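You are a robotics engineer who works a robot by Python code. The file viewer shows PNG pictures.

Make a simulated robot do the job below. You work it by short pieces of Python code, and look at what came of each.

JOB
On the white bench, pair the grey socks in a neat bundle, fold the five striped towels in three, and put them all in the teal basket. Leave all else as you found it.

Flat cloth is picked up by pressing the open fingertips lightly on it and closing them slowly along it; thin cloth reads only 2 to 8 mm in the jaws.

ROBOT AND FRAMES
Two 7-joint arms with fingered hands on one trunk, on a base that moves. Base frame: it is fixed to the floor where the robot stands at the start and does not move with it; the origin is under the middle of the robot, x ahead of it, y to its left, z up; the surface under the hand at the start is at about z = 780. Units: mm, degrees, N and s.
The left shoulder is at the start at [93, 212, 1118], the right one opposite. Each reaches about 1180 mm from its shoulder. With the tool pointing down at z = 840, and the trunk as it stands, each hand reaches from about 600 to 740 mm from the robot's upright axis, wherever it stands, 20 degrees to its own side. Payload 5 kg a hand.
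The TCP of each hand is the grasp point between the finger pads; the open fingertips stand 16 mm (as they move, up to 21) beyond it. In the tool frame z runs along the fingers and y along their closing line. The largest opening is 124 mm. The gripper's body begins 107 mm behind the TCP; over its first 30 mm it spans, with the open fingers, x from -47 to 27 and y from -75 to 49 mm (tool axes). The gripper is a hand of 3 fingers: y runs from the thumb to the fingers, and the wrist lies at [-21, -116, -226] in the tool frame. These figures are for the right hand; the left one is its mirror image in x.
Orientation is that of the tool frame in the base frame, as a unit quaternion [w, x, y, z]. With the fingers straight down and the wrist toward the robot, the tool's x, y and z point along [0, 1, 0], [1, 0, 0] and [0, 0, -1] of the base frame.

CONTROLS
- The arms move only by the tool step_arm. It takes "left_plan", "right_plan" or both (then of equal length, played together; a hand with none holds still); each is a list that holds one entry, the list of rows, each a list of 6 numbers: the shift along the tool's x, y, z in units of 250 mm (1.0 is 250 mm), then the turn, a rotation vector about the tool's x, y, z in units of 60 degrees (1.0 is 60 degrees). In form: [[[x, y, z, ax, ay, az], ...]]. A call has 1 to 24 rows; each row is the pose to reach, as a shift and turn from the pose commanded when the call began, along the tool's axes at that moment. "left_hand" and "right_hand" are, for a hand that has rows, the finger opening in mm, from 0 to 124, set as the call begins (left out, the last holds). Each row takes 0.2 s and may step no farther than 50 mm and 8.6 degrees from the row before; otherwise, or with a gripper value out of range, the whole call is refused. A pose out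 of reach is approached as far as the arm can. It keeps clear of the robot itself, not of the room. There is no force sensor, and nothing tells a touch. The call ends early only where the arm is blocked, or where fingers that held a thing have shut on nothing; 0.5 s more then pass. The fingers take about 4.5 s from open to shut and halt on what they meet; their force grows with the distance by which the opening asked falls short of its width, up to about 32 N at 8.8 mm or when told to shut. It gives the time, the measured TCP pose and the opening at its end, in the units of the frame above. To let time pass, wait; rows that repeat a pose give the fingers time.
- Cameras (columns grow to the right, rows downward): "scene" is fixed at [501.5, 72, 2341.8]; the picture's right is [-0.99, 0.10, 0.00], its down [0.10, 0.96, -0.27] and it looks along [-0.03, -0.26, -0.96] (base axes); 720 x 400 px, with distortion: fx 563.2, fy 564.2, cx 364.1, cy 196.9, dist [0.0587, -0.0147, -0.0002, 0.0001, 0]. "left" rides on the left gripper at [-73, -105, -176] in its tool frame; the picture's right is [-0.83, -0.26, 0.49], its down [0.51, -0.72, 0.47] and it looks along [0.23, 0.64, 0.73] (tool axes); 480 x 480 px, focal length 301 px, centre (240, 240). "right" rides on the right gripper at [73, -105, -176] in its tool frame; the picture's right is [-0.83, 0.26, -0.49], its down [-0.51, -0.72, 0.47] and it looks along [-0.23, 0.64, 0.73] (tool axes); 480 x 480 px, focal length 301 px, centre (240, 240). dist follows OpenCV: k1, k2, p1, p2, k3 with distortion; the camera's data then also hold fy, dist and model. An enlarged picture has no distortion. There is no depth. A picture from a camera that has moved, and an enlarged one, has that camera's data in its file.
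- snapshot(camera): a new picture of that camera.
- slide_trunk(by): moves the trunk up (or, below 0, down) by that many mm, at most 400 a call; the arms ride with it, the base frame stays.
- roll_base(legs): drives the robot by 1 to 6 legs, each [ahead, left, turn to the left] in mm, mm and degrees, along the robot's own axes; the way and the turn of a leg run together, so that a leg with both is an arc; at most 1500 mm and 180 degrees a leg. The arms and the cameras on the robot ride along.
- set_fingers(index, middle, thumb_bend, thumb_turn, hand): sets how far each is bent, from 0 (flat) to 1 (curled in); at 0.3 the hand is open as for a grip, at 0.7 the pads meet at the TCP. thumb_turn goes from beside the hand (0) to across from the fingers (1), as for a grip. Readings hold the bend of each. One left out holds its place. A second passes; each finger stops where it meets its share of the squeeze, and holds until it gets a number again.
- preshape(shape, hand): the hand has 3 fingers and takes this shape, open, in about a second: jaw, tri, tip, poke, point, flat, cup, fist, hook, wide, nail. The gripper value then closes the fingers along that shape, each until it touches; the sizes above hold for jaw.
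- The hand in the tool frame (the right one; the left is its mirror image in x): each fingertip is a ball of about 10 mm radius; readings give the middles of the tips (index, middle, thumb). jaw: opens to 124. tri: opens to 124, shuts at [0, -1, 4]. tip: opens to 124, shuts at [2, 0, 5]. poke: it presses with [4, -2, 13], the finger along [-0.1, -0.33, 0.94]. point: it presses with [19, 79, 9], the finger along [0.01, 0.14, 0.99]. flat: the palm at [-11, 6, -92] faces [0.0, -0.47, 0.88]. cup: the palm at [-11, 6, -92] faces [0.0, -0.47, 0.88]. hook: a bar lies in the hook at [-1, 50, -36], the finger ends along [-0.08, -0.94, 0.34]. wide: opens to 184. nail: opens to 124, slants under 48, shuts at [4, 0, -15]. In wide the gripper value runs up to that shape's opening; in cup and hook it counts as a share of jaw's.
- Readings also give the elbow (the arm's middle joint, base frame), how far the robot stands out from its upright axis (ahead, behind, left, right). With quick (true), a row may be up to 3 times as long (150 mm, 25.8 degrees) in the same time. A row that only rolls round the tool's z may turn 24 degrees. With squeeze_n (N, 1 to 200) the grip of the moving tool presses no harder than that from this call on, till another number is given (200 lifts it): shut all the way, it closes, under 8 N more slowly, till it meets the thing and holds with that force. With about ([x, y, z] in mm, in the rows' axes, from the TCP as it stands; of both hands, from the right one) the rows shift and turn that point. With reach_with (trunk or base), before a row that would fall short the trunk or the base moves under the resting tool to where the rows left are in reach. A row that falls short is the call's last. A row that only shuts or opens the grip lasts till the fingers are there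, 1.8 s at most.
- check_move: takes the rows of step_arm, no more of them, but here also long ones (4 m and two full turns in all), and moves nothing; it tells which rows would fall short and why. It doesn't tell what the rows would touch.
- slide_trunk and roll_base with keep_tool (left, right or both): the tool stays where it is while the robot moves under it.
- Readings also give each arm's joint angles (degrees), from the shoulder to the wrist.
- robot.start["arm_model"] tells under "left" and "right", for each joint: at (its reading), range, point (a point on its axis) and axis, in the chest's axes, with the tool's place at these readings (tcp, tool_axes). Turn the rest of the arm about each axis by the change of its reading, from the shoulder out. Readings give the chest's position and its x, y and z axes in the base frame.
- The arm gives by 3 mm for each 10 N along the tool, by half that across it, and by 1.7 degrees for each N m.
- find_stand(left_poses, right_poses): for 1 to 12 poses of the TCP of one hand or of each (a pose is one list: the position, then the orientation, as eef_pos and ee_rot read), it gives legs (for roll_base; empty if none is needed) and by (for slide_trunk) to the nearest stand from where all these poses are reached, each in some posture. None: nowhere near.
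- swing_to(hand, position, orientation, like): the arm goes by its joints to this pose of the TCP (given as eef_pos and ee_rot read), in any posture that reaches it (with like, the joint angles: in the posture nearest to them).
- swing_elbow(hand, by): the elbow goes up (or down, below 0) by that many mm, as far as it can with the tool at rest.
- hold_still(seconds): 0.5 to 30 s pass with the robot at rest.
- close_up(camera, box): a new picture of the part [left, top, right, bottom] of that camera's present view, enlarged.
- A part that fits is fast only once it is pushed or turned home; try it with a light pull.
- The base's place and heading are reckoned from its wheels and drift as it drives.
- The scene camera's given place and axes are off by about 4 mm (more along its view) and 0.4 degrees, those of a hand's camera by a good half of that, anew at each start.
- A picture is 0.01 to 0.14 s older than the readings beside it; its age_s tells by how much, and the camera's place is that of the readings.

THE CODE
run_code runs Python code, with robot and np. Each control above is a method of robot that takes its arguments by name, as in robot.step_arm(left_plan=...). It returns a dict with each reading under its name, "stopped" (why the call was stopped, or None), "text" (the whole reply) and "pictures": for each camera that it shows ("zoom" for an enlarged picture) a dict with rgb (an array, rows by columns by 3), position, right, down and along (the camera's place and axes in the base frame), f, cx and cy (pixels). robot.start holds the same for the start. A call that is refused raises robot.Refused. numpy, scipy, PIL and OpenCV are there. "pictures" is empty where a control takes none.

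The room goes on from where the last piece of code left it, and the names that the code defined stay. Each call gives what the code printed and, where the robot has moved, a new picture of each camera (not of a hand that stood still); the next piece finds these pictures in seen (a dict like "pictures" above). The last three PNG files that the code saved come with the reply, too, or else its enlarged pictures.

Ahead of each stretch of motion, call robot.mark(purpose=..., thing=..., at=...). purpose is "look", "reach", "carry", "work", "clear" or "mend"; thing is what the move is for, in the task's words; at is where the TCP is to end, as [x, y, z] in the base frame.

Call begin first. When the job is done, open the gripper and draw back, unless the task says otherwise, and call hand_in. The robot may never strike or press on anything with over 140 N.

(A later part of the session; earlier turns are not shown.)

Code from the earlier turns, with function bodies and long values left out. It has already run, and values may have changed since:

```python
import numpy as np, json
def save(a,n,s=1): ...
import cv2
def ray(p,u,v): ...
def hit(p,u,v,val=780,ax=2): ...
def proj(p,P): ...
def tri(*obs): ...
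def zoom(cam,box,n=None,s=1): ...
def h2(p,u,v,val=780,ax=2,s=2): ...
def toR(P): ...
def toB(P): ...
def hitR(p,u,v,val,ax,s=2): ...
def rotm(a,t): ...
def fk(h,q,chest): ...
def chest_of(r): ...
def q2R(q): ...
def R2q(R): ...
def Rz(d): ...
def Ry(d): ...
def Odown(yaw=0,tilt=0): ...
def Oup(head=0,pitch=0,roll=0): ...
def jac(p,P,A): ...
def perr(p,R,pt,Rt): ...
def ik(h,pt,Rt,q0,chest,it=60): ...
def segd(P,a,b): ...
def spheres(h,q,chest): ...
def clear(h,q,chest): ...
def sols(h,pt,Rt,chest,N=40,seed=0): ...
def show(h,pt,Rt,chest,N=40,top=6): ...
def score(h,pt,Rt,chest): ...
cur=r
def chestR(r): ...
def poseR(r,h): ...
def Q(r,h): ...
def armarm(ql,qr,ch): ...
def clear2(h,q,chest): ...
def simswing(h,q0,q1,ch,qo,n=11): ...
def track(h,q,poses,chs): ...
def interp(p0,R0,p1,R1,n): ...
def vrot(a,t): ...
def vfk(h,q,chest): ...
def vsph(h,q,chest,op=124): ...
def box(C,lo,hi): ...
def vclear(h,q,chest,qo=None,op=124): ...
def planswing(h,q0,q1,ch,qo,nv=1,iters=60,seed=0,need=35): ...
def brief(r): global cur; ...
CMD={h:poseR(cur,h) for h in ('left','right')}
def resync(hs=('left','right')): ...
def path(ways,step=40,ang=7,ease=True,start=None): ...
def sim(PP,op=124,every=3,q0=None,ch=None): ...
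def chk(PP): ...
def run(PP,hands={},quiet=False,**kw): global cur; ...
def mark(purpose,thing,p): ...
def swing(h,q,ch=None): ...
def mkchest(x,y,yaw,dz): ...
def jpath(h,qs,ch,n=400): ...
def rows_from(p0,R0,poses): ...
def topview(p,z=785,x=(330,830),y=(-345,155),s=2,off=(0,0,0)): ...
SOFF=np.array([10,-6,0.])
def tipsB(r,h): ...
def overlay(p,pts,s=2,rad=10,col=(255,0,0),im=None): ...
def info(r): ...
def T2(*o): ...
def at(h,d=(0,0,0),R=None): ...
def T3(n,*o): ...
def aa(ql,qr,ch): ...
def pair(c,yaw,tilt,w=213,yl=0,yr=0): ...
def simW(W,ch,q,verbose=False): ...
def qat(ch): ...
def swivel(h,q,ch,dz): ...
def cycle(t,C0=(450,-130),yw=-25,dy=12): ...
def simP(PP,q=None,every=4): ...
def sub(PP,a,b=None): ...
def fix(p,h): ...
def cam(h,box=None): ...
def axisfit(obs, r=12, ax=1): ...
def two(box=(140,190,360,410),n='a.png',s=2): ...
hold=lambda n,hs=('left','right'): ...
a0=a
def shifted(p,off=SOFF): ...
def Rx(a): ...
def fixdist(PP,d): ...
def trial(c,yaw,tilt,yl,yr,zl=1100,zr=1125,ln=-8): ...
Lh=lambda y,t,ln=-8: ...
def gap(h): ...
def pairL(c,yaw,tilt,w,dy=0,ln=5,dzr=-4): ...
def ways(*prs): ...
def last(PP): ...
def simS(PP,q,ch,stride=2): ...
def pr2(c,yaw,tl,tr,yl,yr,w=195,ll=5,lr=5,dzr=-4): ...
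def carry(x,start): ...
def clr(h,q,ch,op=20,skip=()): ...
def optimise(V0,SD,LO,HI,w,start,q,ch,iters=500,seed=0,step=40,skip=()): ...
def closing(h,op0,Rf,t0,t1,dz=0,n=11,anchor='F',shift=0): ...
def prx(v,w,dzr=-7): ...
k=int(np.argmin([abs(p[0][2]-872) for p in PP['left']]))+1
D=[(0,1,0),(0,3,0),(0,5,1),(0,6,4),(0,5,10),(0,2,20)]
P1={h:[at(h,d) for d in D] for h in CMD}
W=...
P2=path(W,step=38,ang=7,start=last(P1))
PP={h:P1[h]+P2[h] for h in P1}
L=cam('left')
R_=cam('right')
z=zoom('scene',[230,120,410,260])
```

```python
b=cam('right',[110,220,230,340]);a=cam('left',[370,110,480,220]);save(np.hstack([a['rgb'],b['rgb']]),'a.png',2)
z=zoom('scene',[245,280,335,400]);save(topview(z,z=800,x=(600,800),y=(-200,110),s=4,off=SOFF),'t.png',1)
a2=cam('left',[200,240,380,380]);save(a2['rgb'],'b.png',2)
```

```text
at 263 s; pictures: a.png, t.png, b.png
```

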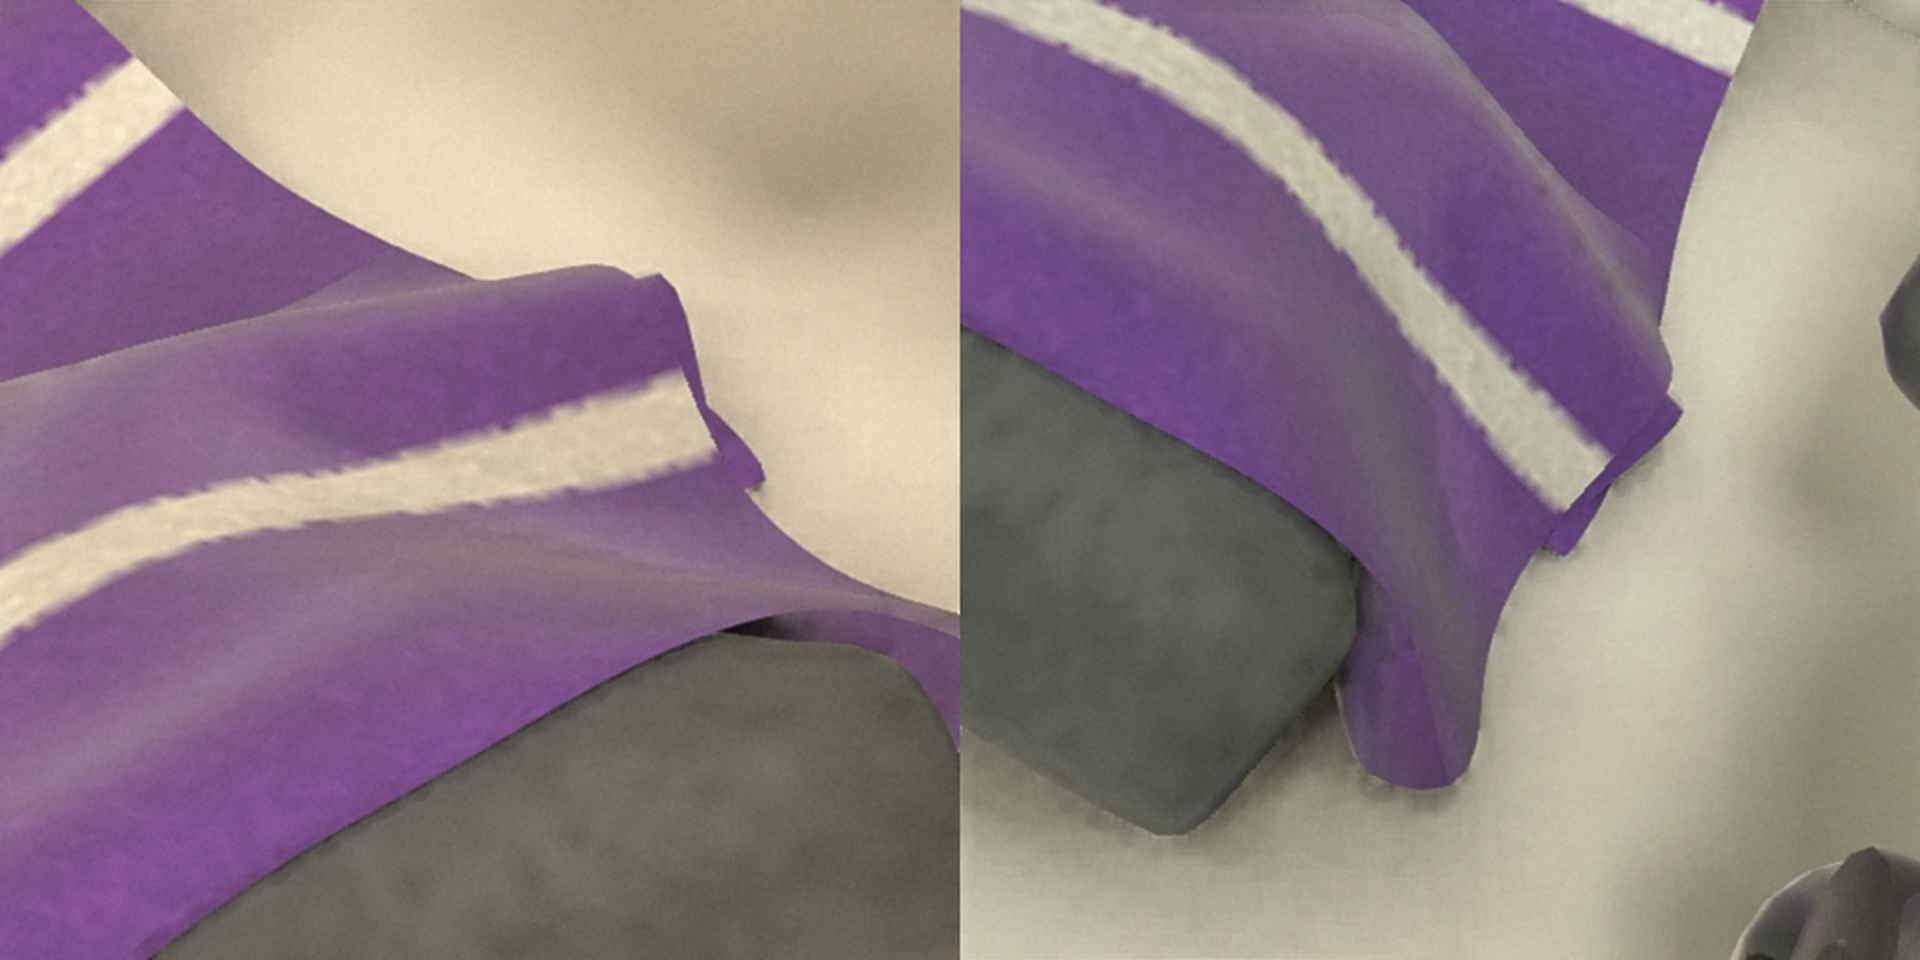

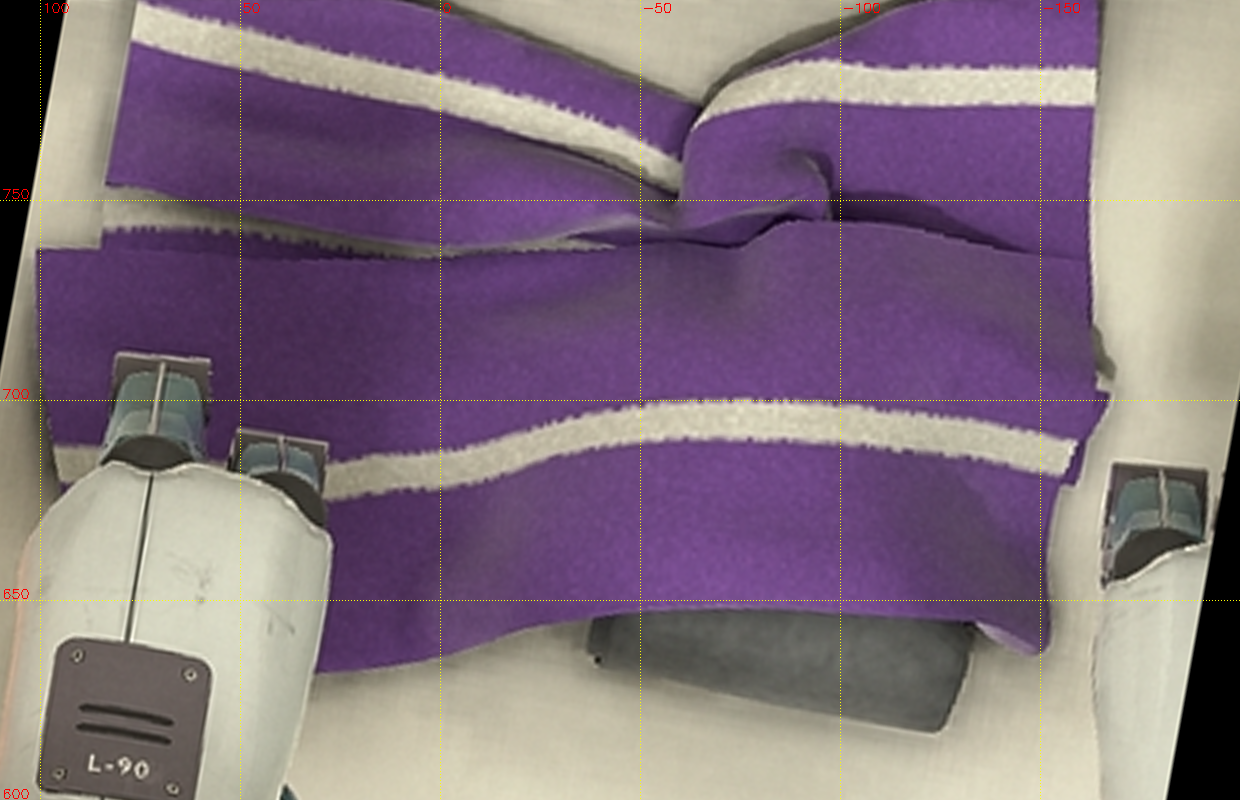

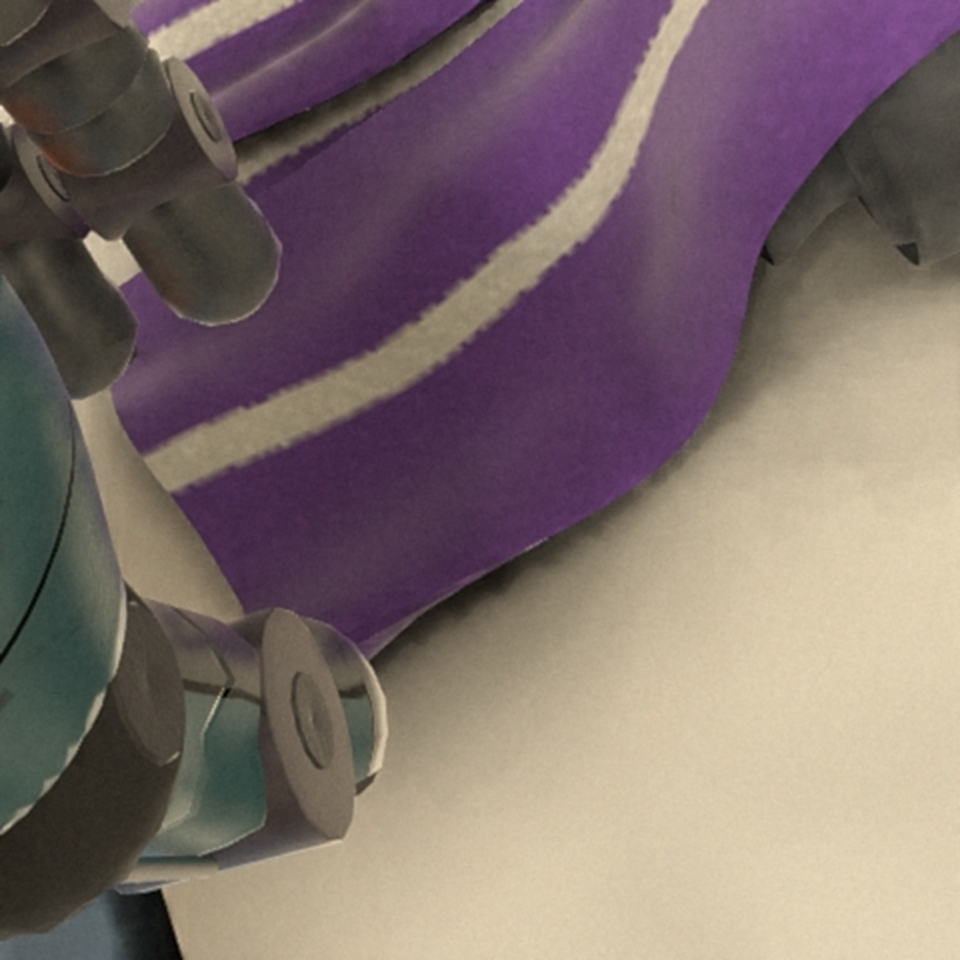

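```python
def TV(pic,u,v,X,Y,z0=800,off=(0,0,0),s=2):
    """triangulate a hand-camera pixel with a point read off a scene top view (at plane z0); off: scene->hand frame"""
    o1,d1=ray(pic,u/s,v/s);o1=toR(o1);d1=toR(d1);o2=toR(np.array(zs0['position']))+off;d2=np.array([X,Y,z0])+off-o2;d2/=np.linalg.norm(d2)
    A=np.zeros((3,3));b_=np.zeros(3)
    for o,d in((o1,d1),(o2,d2)): M=np.eye(3)-np.outer(d,d);A+=M;b_+=M@o
    P=np.linalg.solve(A,b_);return np.round(P,1),round(float(np.linalg.norm(np.cross(P-o1,d1)))*2,1)
zs0=shifted(z)
for off in [(0,0,0),(-3,10,-7)]:
    print(off,'stripe end',TV(b,1588-960,487,686,-158,off=off),'loop end',TV(b,1425-960,788,637,-149,off=off),'shoulder',TV(b,1355-960,560,645,-131,off=off),'sock corner',TV(b,1175-960,833,617,-125,off=off),'low fold',TV(b,1562-960,555,679,-159,off=off))
print('left stripe end',TV(a2,160,475,683,96));print([hitR(a2,u,v,X,0) for u,v,X in [(400,630,633),(535,545,632),(640,483,633),(720,390,637),(765,240,643)]])
print([hitR(a0,u,v,X,0) for u,v,X in [(125,890,640),(260,890,633),(400,840,632),(590,760,633)]])
```

```text
(0, 0, 0) stripe end (array([ 689.6, -156.8,  776. ]), 8.4) loop end (array([ 640.2, -148.1,  772.5]), 8.3) shoulder (array([ 645.1, -125.3,  806.3]), 10.1) sock corner (array([ 618.6, -121.2,  783.5]), 10.8) low fold (array([ 683.6, -158.5,  767.3]), 9.0)
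(-3, 10, -7) stripe end (array([ 683.7, -149.5,  785.1]), 1.1) loop end (array([ 634.5, -140.5,  784.7]), 1.1) shoulder (array([ 640.2, -118.8,  814.5]), 0.0) sock corner (array([ 614. , -114.6,  793.7]), 0.6) low fold (array([ 677.6, -151.1,  777.1]), 0.5)
left stripe end (array([681.8,  97.3, 803.7]), 3.4)
[array([633. ,  71.2, 792.9]), array([632. ,  43. , 794.2]), array([633. ,  22.6, 790.5]), array([637. ,   2.6, 794.9]), array([643. , -17.1, 816.4])]
[array([640. ,  94.6, 801.4]), array([633. ,  70.3, 797.7]), array([632. ,  44.6, 796.8]), array([633. ,  11.8, 794.7])]
at 263 s; pictures: none, as the robot has not moved
```

```python
RL=Odown(-4,3.3);gl=np.array((647,62,801.5))
RR=Rx(30)@Odown(3,8);gr=np.array((646,-138,803.))
def tipsAt(h,p,R,op):
    s=1 if h=='right' else -1;return np.array([p+R@np.array(t) for t in[(8.7*s,op/2+10,5),(-16*s,op/2+10,5),(0,-op/2-10,3.8)]])
print(tipsAt('right',gr,RR,36),tipsAt('left',gl,RL,40))
PP=path({'left':[(gl+[-3,0,30],RL),(gl+[0,0,8],RL),(gl,RL)],'right':[(gr-45*RR[:,2],RR),(gr-12*RR[:,2],RR),(gr,RR)]},step=16);simP(PP)
save(np.hstack([overlay(L,toB(tipsAt('left',gl,RL,40)),col=(0,255,0)),overlay(b,toB(tipsAt('right',gr,RR,36)),col=(0,255,0))]),'a.png',1)
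```

```text
[[ 673.9 -128.7  807.2]
 [ 675.2 -150.   794.8]
 [ 618.8 -135.4  795.7]] [[676.6  51.2 798.2]
 [678.3  75.9 798.2]
 [617.3  64.1 796. ]]
sim n 10 e 0 clear (43, 'basket', 'fore110', 'r', 9) lim (29, 'r', 2, 8) arms (39, 'cam', 'cam', 0) |q6|min 35
    [ 42  57 -59  97  20 -58  73] [ 48   6 -53  63  52 -35  16] Relb [  74. -370. 1024.]
at 263 s; pictures: a.png
```

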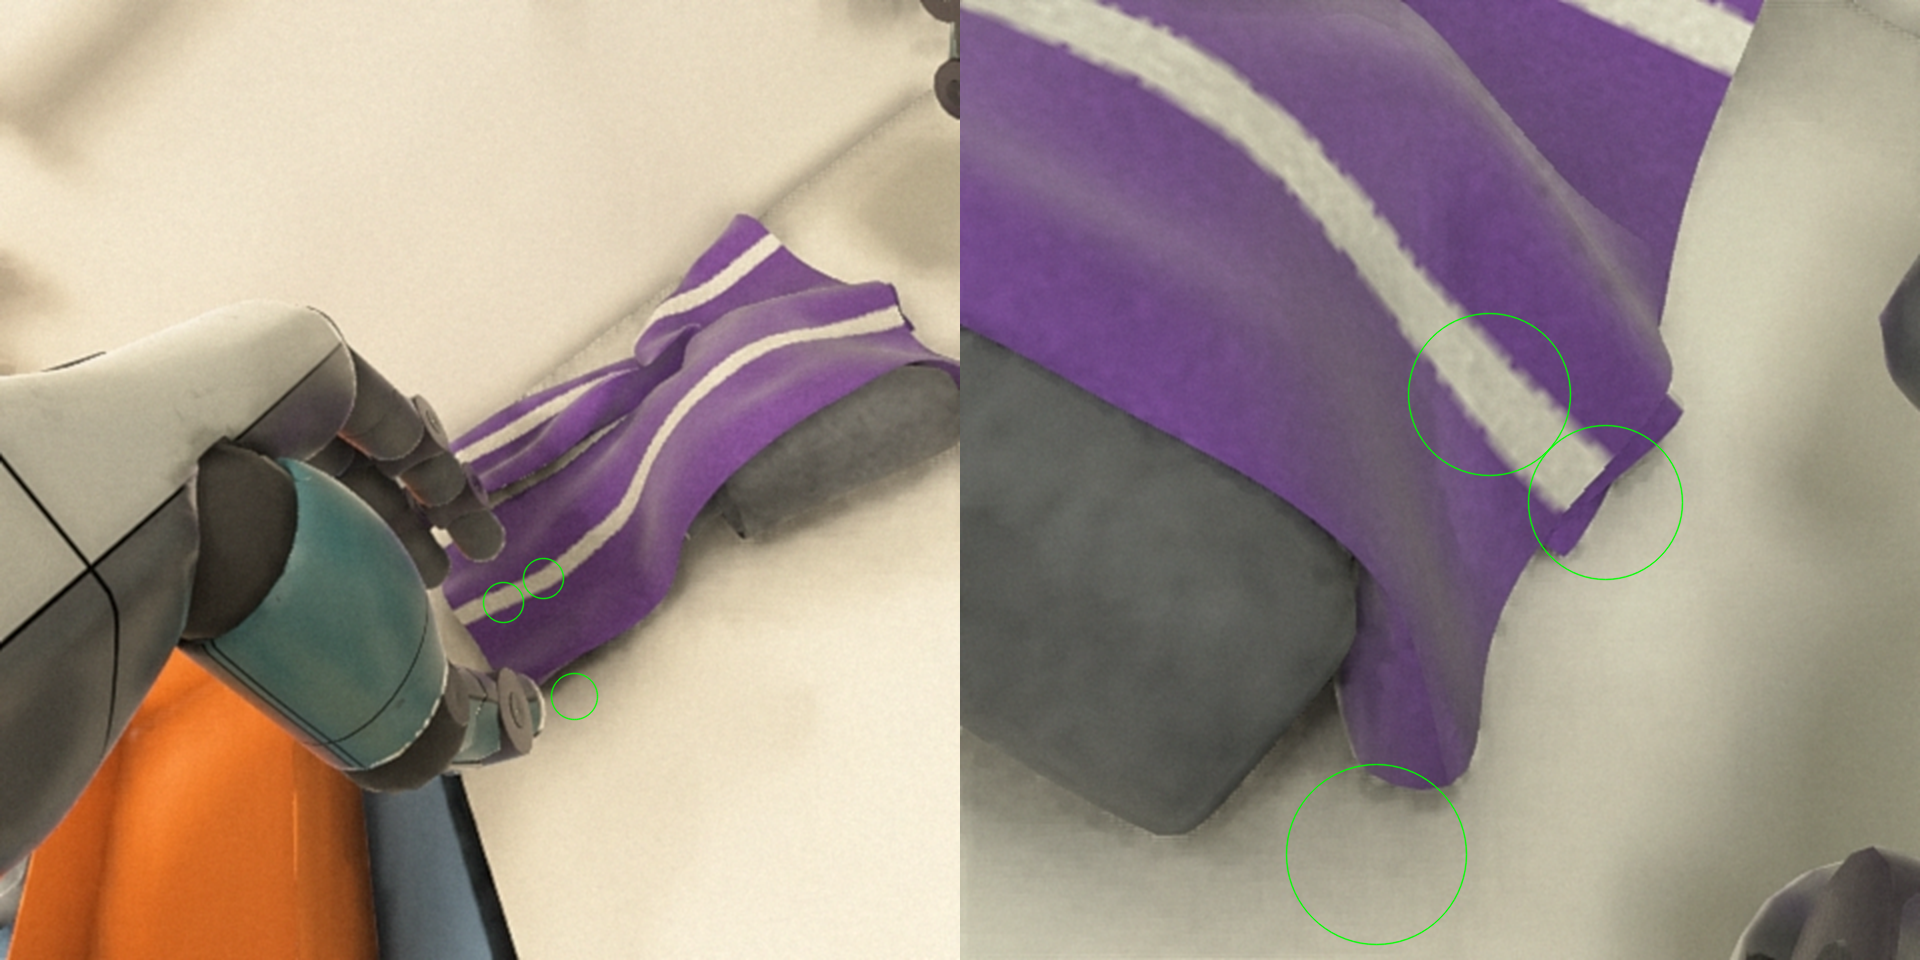

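```python
RL=Odown(-4,3.3);gl=np.array((647,64,801.5))
PP=path({'left':[(gl+[-4,0,30],RL),(gl+[0,0,8],RL),(gl,RL)]},step=16)
mark('reach','purple striped towel, left end of the fold',gl)
run(PP);info(cur);print(toR(tipsB(cur,'left')))
a=cam('left',[170,210,350,390]);save(a['rgb'],'a.png',2)
```

```text
t 265.5 stopped: None | base [-129.4, -28.4, -20.1] trunk [-559.0, 5.0]
  left pR [646.9  63.5 803.3] z [0.05, -0.0, -1.0] y [1.0, -0.07, 0.05] open 40.5 q [ 42  57 -59  97  21 -58  72] elb [ 284.  446. 1147.]
  right pR [ 611.9 -160.3  885.4] z [0.14, -0.02, -0.99] y [0.99, -0.1, 0.14] open 43.6 q [ 50   7 -57  83  10 -66  41] elb [  80. -378. 1032.]
   left err [-0.1 -0.5  1.8] tips [[-9.1, 31.8, 4.7], [15.6, 32.1, 4.3], [-1.1, -31.2, 3.7]] [0.56, 0.56, 0.57, 1.0] 40.5
   right err [-0.1 -0.3  0.4] tips [[8.4, 31.4, 4.5], [-16.1, 32.2, 3.8], [-0.5, -31.5, 4.0]] [0.56, 0.56, 0.57, 1.0] 43.6
[[678.2  52.2 800.3]
 [680.2  76.9 800.8]
 [615.9  64.6 797.9]]
at 265 s; pictures: scene, left, a.png
```

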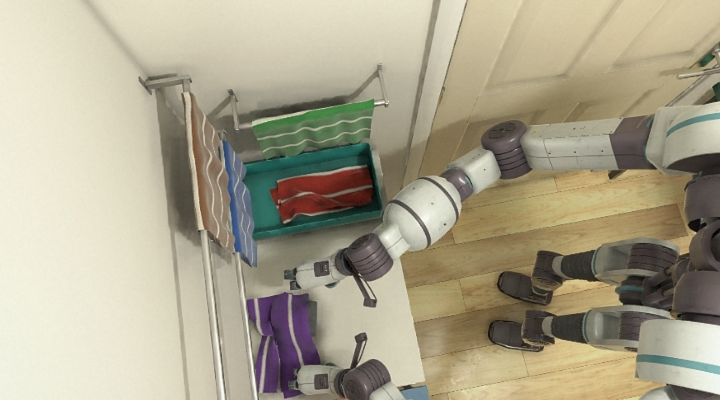

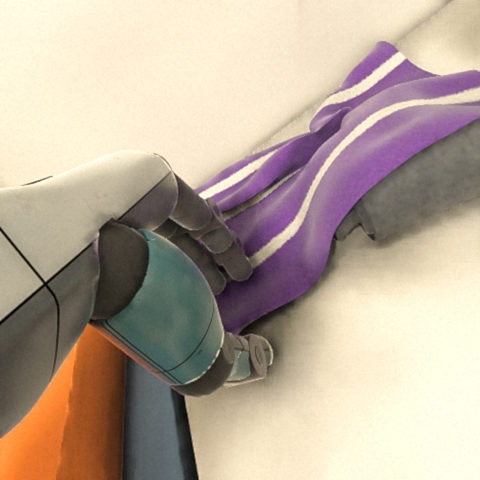

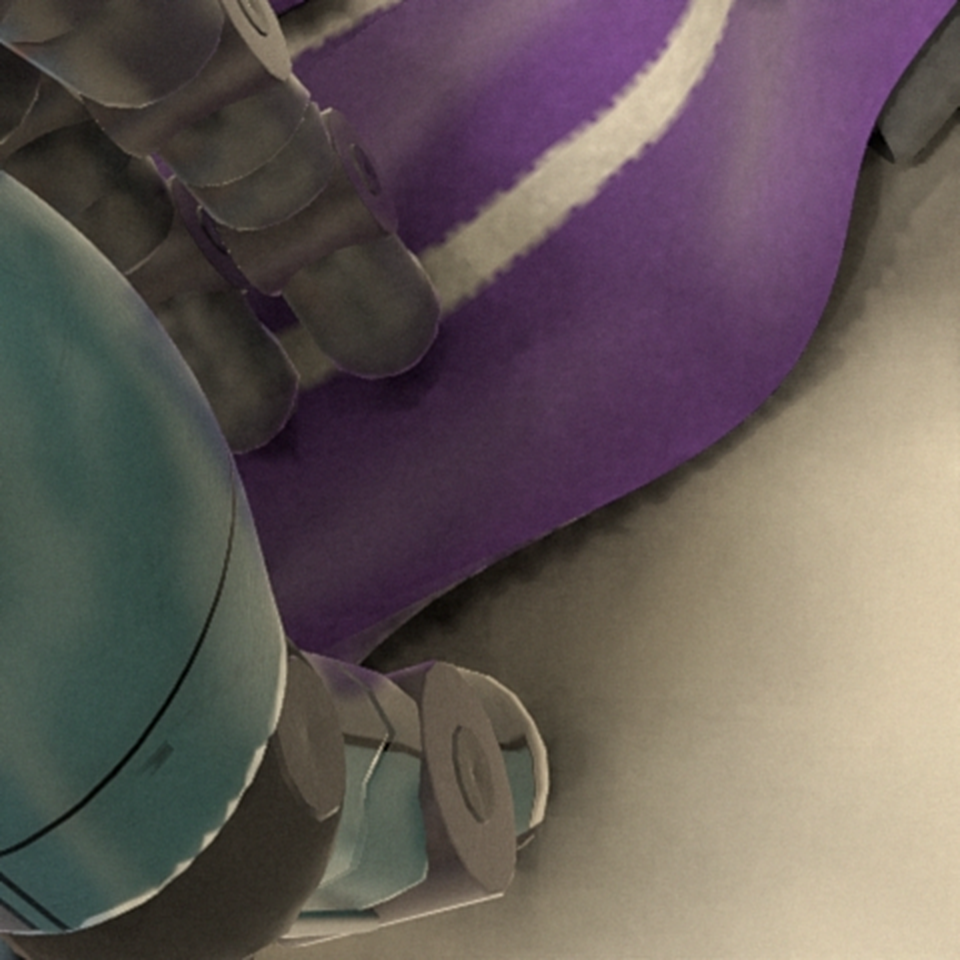

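```python
P=closing('left',40,lambda t:Odown(-4,t),2.2,6,dz=0.2,n=9)
mark('work','purple striped towel',P[-1][0])
run({'left':P[:1]},quiet=True);info(cur)
run({'left':P[1:]+[P[-1]]*3},hands={'left':0},squeeze_n=6);info(cur);print(gap('left'))
a=cam('left',[170,210,350,390]);save(a['rgb'],'a.png',2)
```

```text
left err [ 0.3 -0.5  0.4] tips [[-9.1, 31.8, 4.7], [15.6, 32.1, 4.3], [-0.5, -32.9, 4.0]] [0.56, 0.56, 0.56, 1.0] 42.2
   right err [ 0.3 -0.2  0.3] tips [[8.4, 31.4, 4.5], [-16.1, 32.2, 3.8], [-0.5, -31.5, 4.0]] [0.56, 0.56, 0.57, 1.0] 43.6
t 268.9 stopped: None | base [-129.3, -28.4, -20.1] trunk [-559.0, 5.0]
  left pR [663.5  61.9 804.5] z [0.1, -0.01, -0.99] y [0.99, -0.07, 0.1] open 0.0 q [ 42  56 -59  95  18 -56  74] elb [ 286.  441. 1146.]
  right pR [ 612.2 -160.4  885.6] z [0.14, -0.02, -0.99] y [0.99, -0.1, 0.14] open 43.6 q [ 50   7 -57  83  10 -66  41] elb [  81. -377. 1033.]
   left err [-0.3 -0.9  2.4] tips [[-7.9, 2.3, 4.0], [15.2, 3.5, 4.8], [0.6, -12.4, 5.1]] [0.7, 0.71, 0.7, 1.0] 0.0
   right err [ 0.2 -0.4  0.6] tips [[8.4, 31.4, 4.5], [-16.1, 32.2, 3.8], [-0.5, -31.5, 4.0]] [0.56, 0.56, 0.57, 1.0] 43.6
[17.  21.6]
at 269 s; pictures: scene, left, a.png
```

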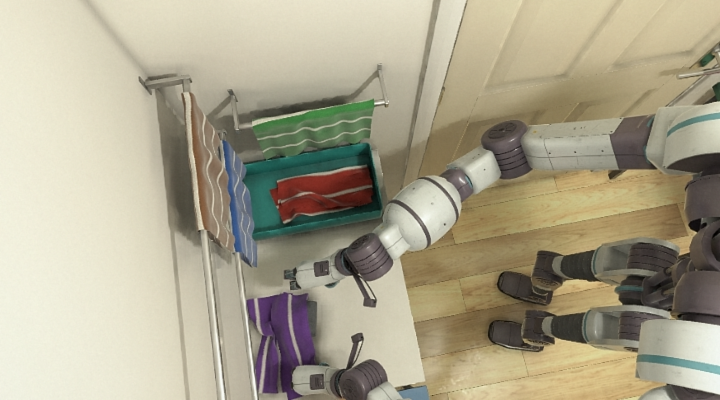

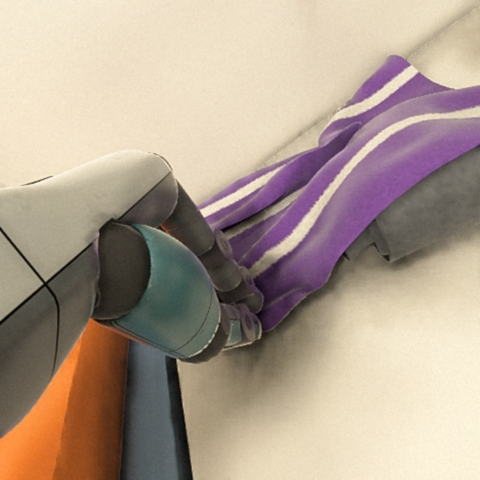

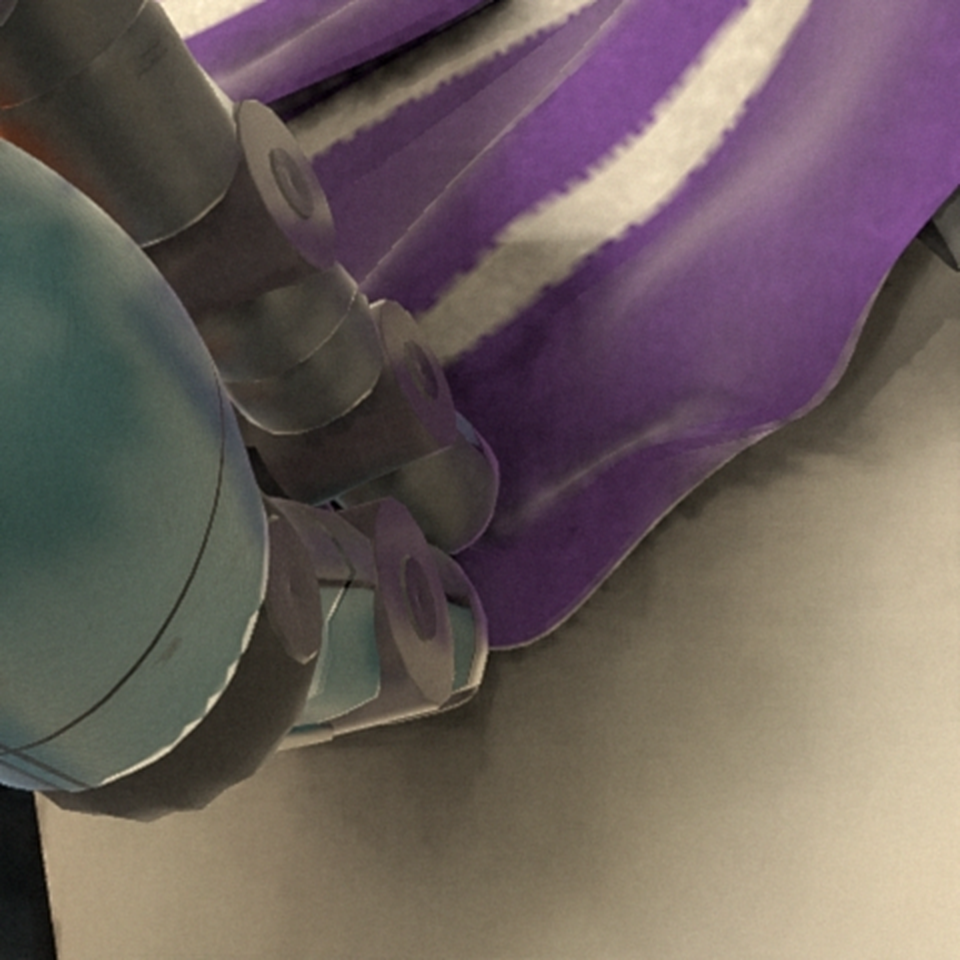

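```python
run({'left':[at('left',(0,0,d)) for d in (3,6,10,15,21)]},squeeze_n=12);info(cur);print(gap('left'))
a=cam('left',[170,210,350,390]);b=cam('right',[0,150,200,350]);save(np.hstack([a['rgb'],b['rgb']]),'a.png',2)
```

```text
t 270.4 stopped: None | base [-129.4, -28.4, -20.1] trunk [-559.0, 5.0]
  left pR [664.1  62.6 822.8] z [0.1, -0.0, -0.99] y [0.99, -0.07, 0.1] open 0.0 q [ 43  57 -59  97  19 -58  73] elb [ 287.  446. 1153.]
  right pR [ 612.4 -160.3  885.6] z [0.14, -0.02, -0.99] y [0.99, -0.1, 0.14] open 43.6 q [ 50   7 -57  83  10 -66  41] elb [  81. -377. 1033.]
   left err [ 0.3 -0.2 -0.3] tips [[-8.2, 0.2, 3.3], [15.9, 3.7, 4.9], [2.2, -9.9, 3.6]] [0.71, 0.71, 0.7, 1.0] 0.0
   right err [ 0.4 -0.3  0.6] tips [[8.4, 31.4, 4.5], [-16.1, 32.2, 3.8], [-0.5, -31.5, 4.0]] [0.56, 0.56, 0.57, 1.0] 43.6
[14.5 19.3]
at 270 s; pictures: scene, left, a.png
```

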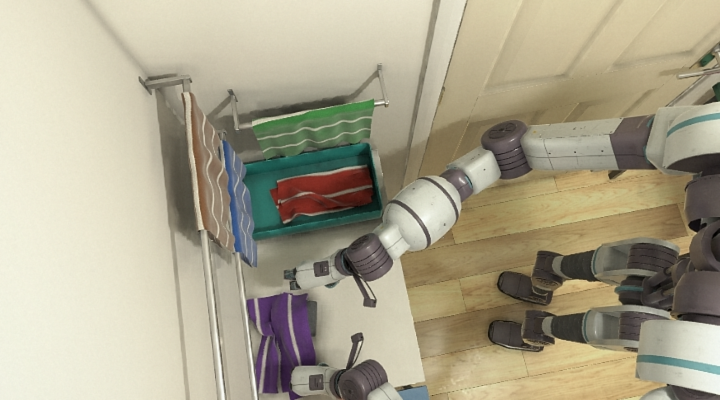

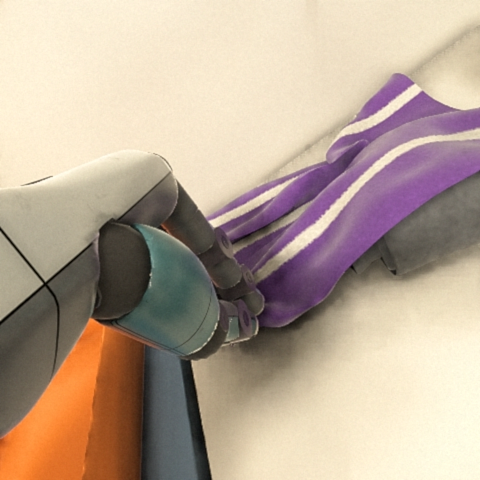

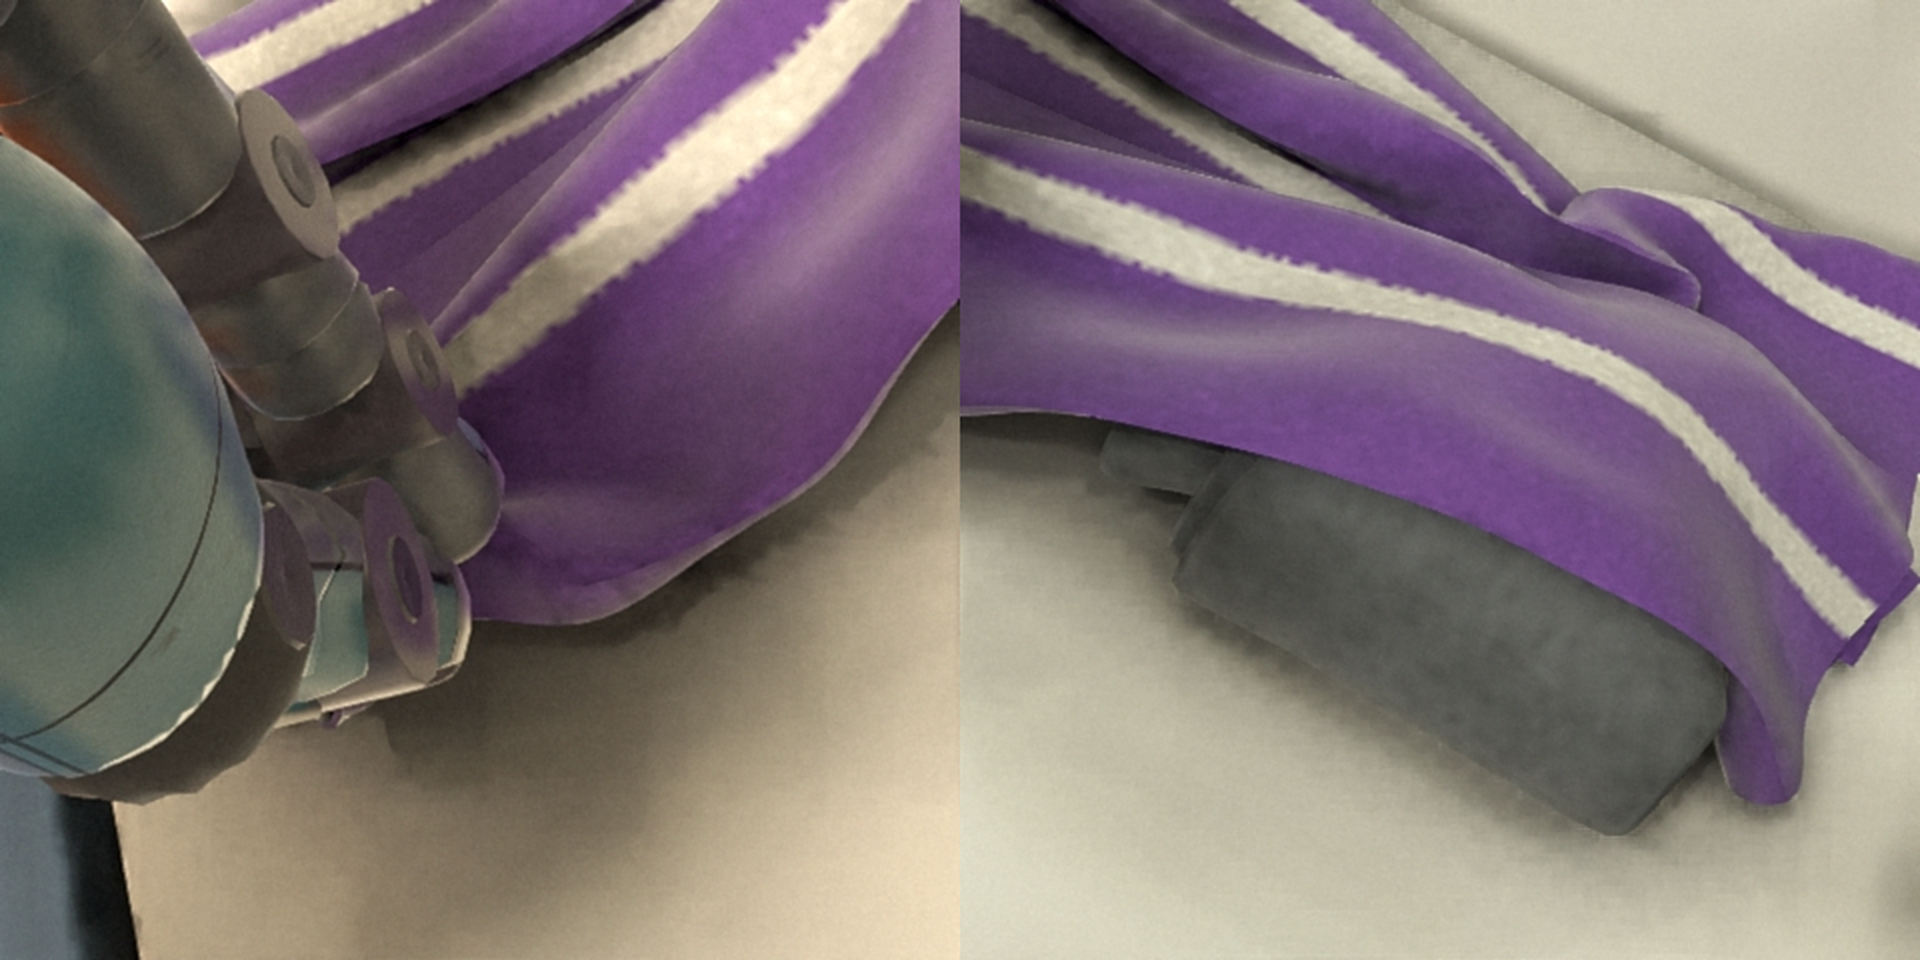

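```python
PP=path({'left':[((660,55,880),Odown(-6,12))]},step=14)
run(PP);info(cur);print(gap('left'))
L=cam('left');R_=cam('right');save(np.hstack([L['rgb'],R_['rgb']]),'a.png',2)
```

```text
t 272.0 stopped: None | base [-129.4, -28.4, -20.1] trunk [-559.0, 5.0]
  left pR [660.   54.7 880.2] z [0.2, -0.02, -0.98] y [0.97, -0.1, 0.21] open 0.0 q [ 43  60 -57 104  14 -59  76] elb [ 282.  465. 1171.]
  right pR [ 612.5 -160.6  885.9] z [0.14, -0.02, -0.99] y [0.99, -0.1, 0.14] open 43.6 q [ 50   7 -57  83  10 -66  41] elb [  81. -379. 1033.]
   left err [ 0.  -0.3  0.2] tips [[-8.2, 0.2, 3.3], [15.9, 3.7, 4.9], [2.2, -9.9, 3.6]] [0.71, 0.71, 0.7, 1.0] 0.0
   right err [ 0.5 -0.6  0.9] tips [[8.4, 31.4, 4.5], [-16.1, 32.2, 3.8], [-0.5, -31.5, 4.0]] [0.56, 0.56, 0.57, 1.0] 43.6
[14.5 19.3]
at 272 s; pictures: scene, left, a.png
```

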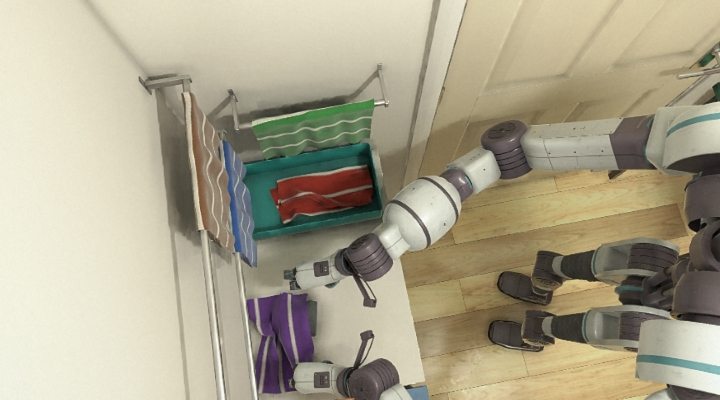

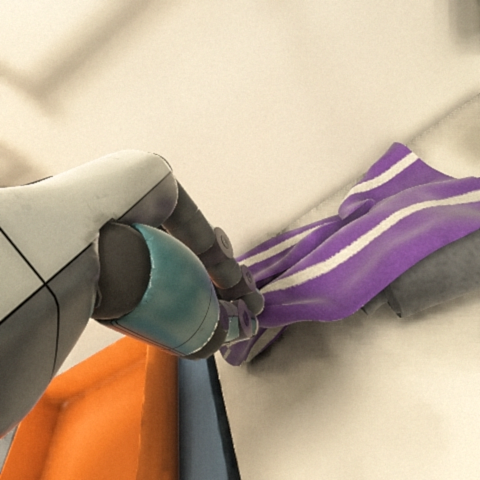

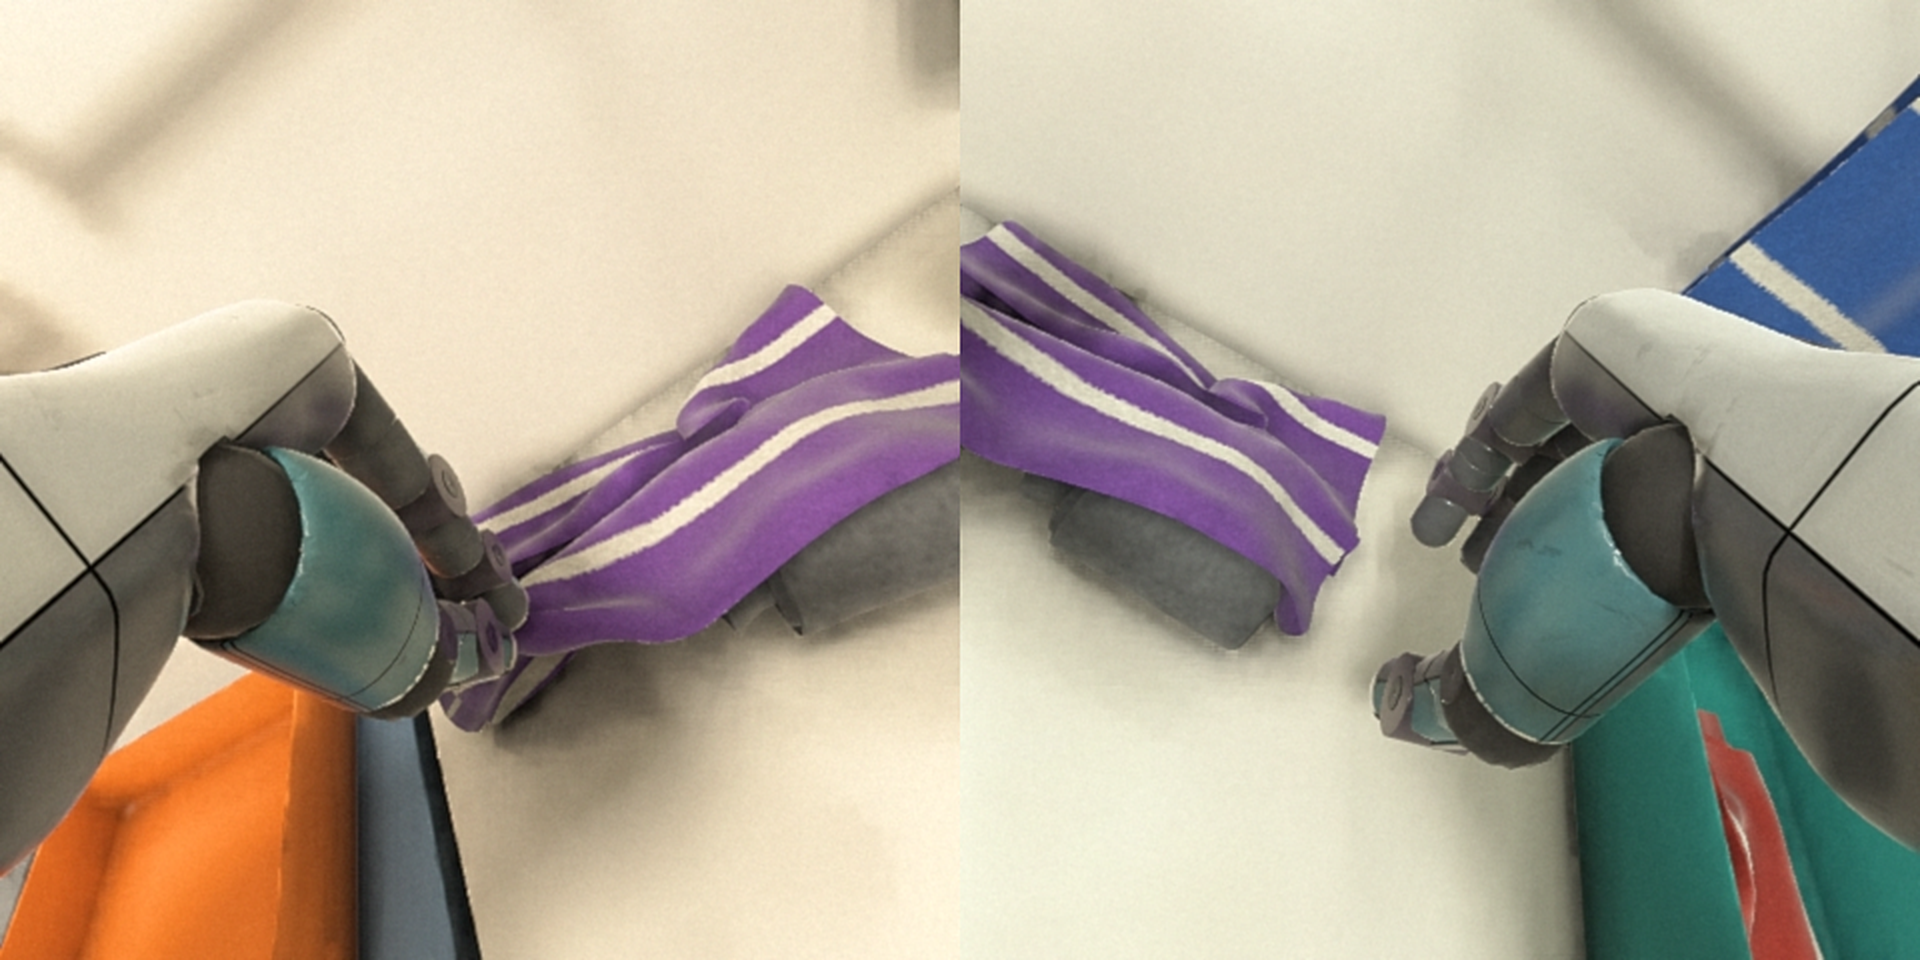

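```python
a=cam('left',[200,250,370,420]);z=zoom('scene',[235,280,335,400]);tv=topview(z,z=810,x=(600,840),y=(-140,100),s=4,off=SOFF)
save(np.hstack([cv2.resize(a['rgb'],(960,960),interpolation=cv2.INTER_CUBIC),tv]),'a.png',1)
```

```text
at 272 s; pictures: a.png
```

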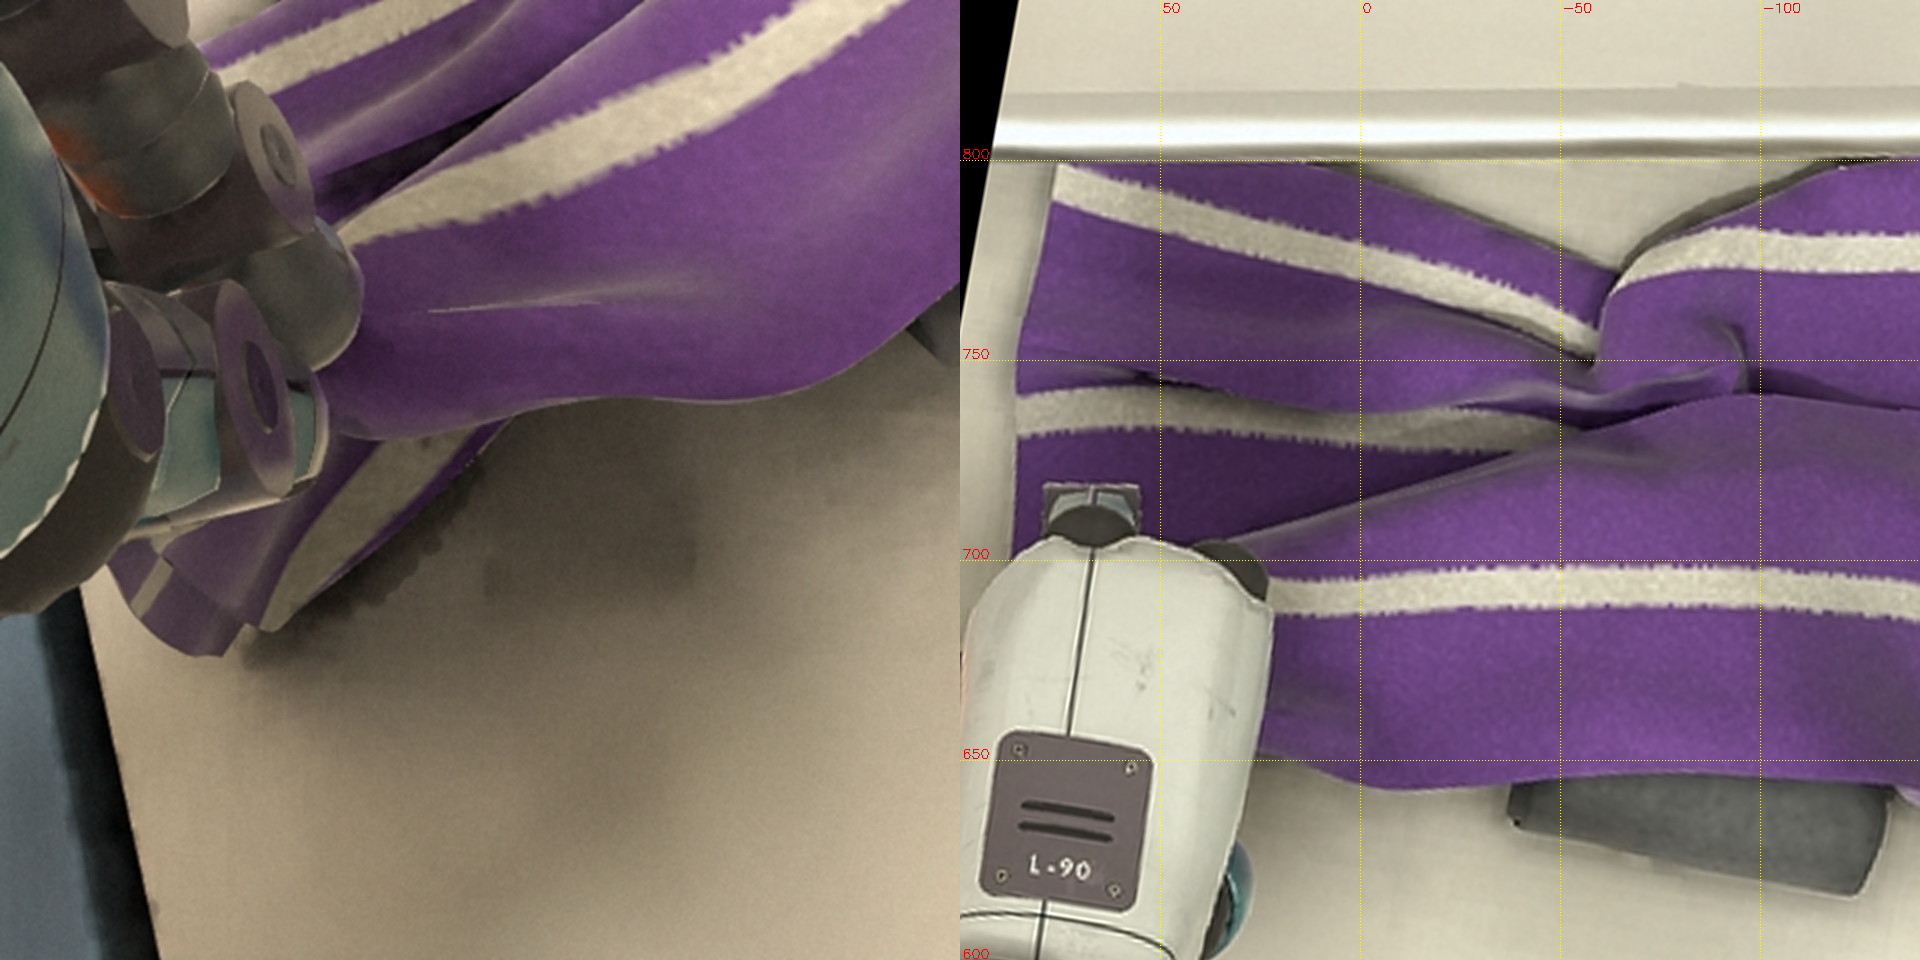

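```python
for zl,tl,xl in [(1120,25,600),(1200,35,610),(1250,40,620)]:
    W={'left':[((645,10,990),Odown(-6,16)),((xl,-20,zl),Odown(-6,tl))],'right':[((595,-200,915),Rx(20)@Odown(-8,12)),((575,-205,zl-190),Rx(45)@Odown(-5,15))]}
    PP=path(W,step=26);q=simP(PP)
    simP(path({'right':[((xl-10,-60,zl-235),Rx(55)@Odown(0,15))]},start=last(PP)),q)
```

```text
sim n 13 e 0 clear (40, 'wallY', 'elbow', 'r', 12) lim (17, 'l', 4, 12) arms (35, 'cam', 'cam', 0) |q6|min 42
    [ 54  60 -53 127  12 -83  75] [ 39  18 -41  89  48 -42  38] Relb [ -24. -438.  995.]
sim n 6 e 0 clear (47, 'wallY', 'elbow', 'r', 0) lim (31, 'r', 2, 5) arms (166, 'cam', 'cam', 2) |q6|min 30
    [ 54  60 -53 127  12 -83  75] [ 36   8 -46  81  52 -30  32] Relb [  -5. -352.  965.]
sim n 15 e 0 clear (31, 'wallY', 'elbow', 'r', 14) lim (14, 'l', 4, 13) arms (34, 'cam', 'cam', 0) |q6|min 50
    [ 57  61 -51 130   7 -84  74] [ 42  18 -39  95  46 -50  43] Relb [  -7. -447. 1009.]
sim n 6 e 0 clear (39, 'wallY', 'elbow', 'r', 0) lim (30, 'r', 2, 5) arms (143, 'cam', 'cam', 3) |q6|min 38
    [ 57  61 -51 130   7 -84  74] [ 38   7 -43  87  46 -38  39] Relb [  13. -354.  975.]
sim n 17 e 0 clear (26, 'wallY', 'elbow', 'r', 16) lim (13, 'l', 4, 16) arms (34, 'cam', 'cam', 0) |q6|min 55
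    [ 60  61 -50 131   5 -84  73] [ 45  18 -37  98  46 -55  45] Relb [   8. -452. 1021.]
sim n 6 e 0 clear (34, 'wallY', 'elbow', 'r', 0) lim (29, 'r', 2, 5) arms (130, 'cam', 'cam', 3) |q6|min 42
    [ 60  61 -50 131   5 -84  73] [ 41   6 -41  89  45 -42  43] Relb [  32. -354.  987.]
at 272 s; pictures: none, as the robot has not moved
```

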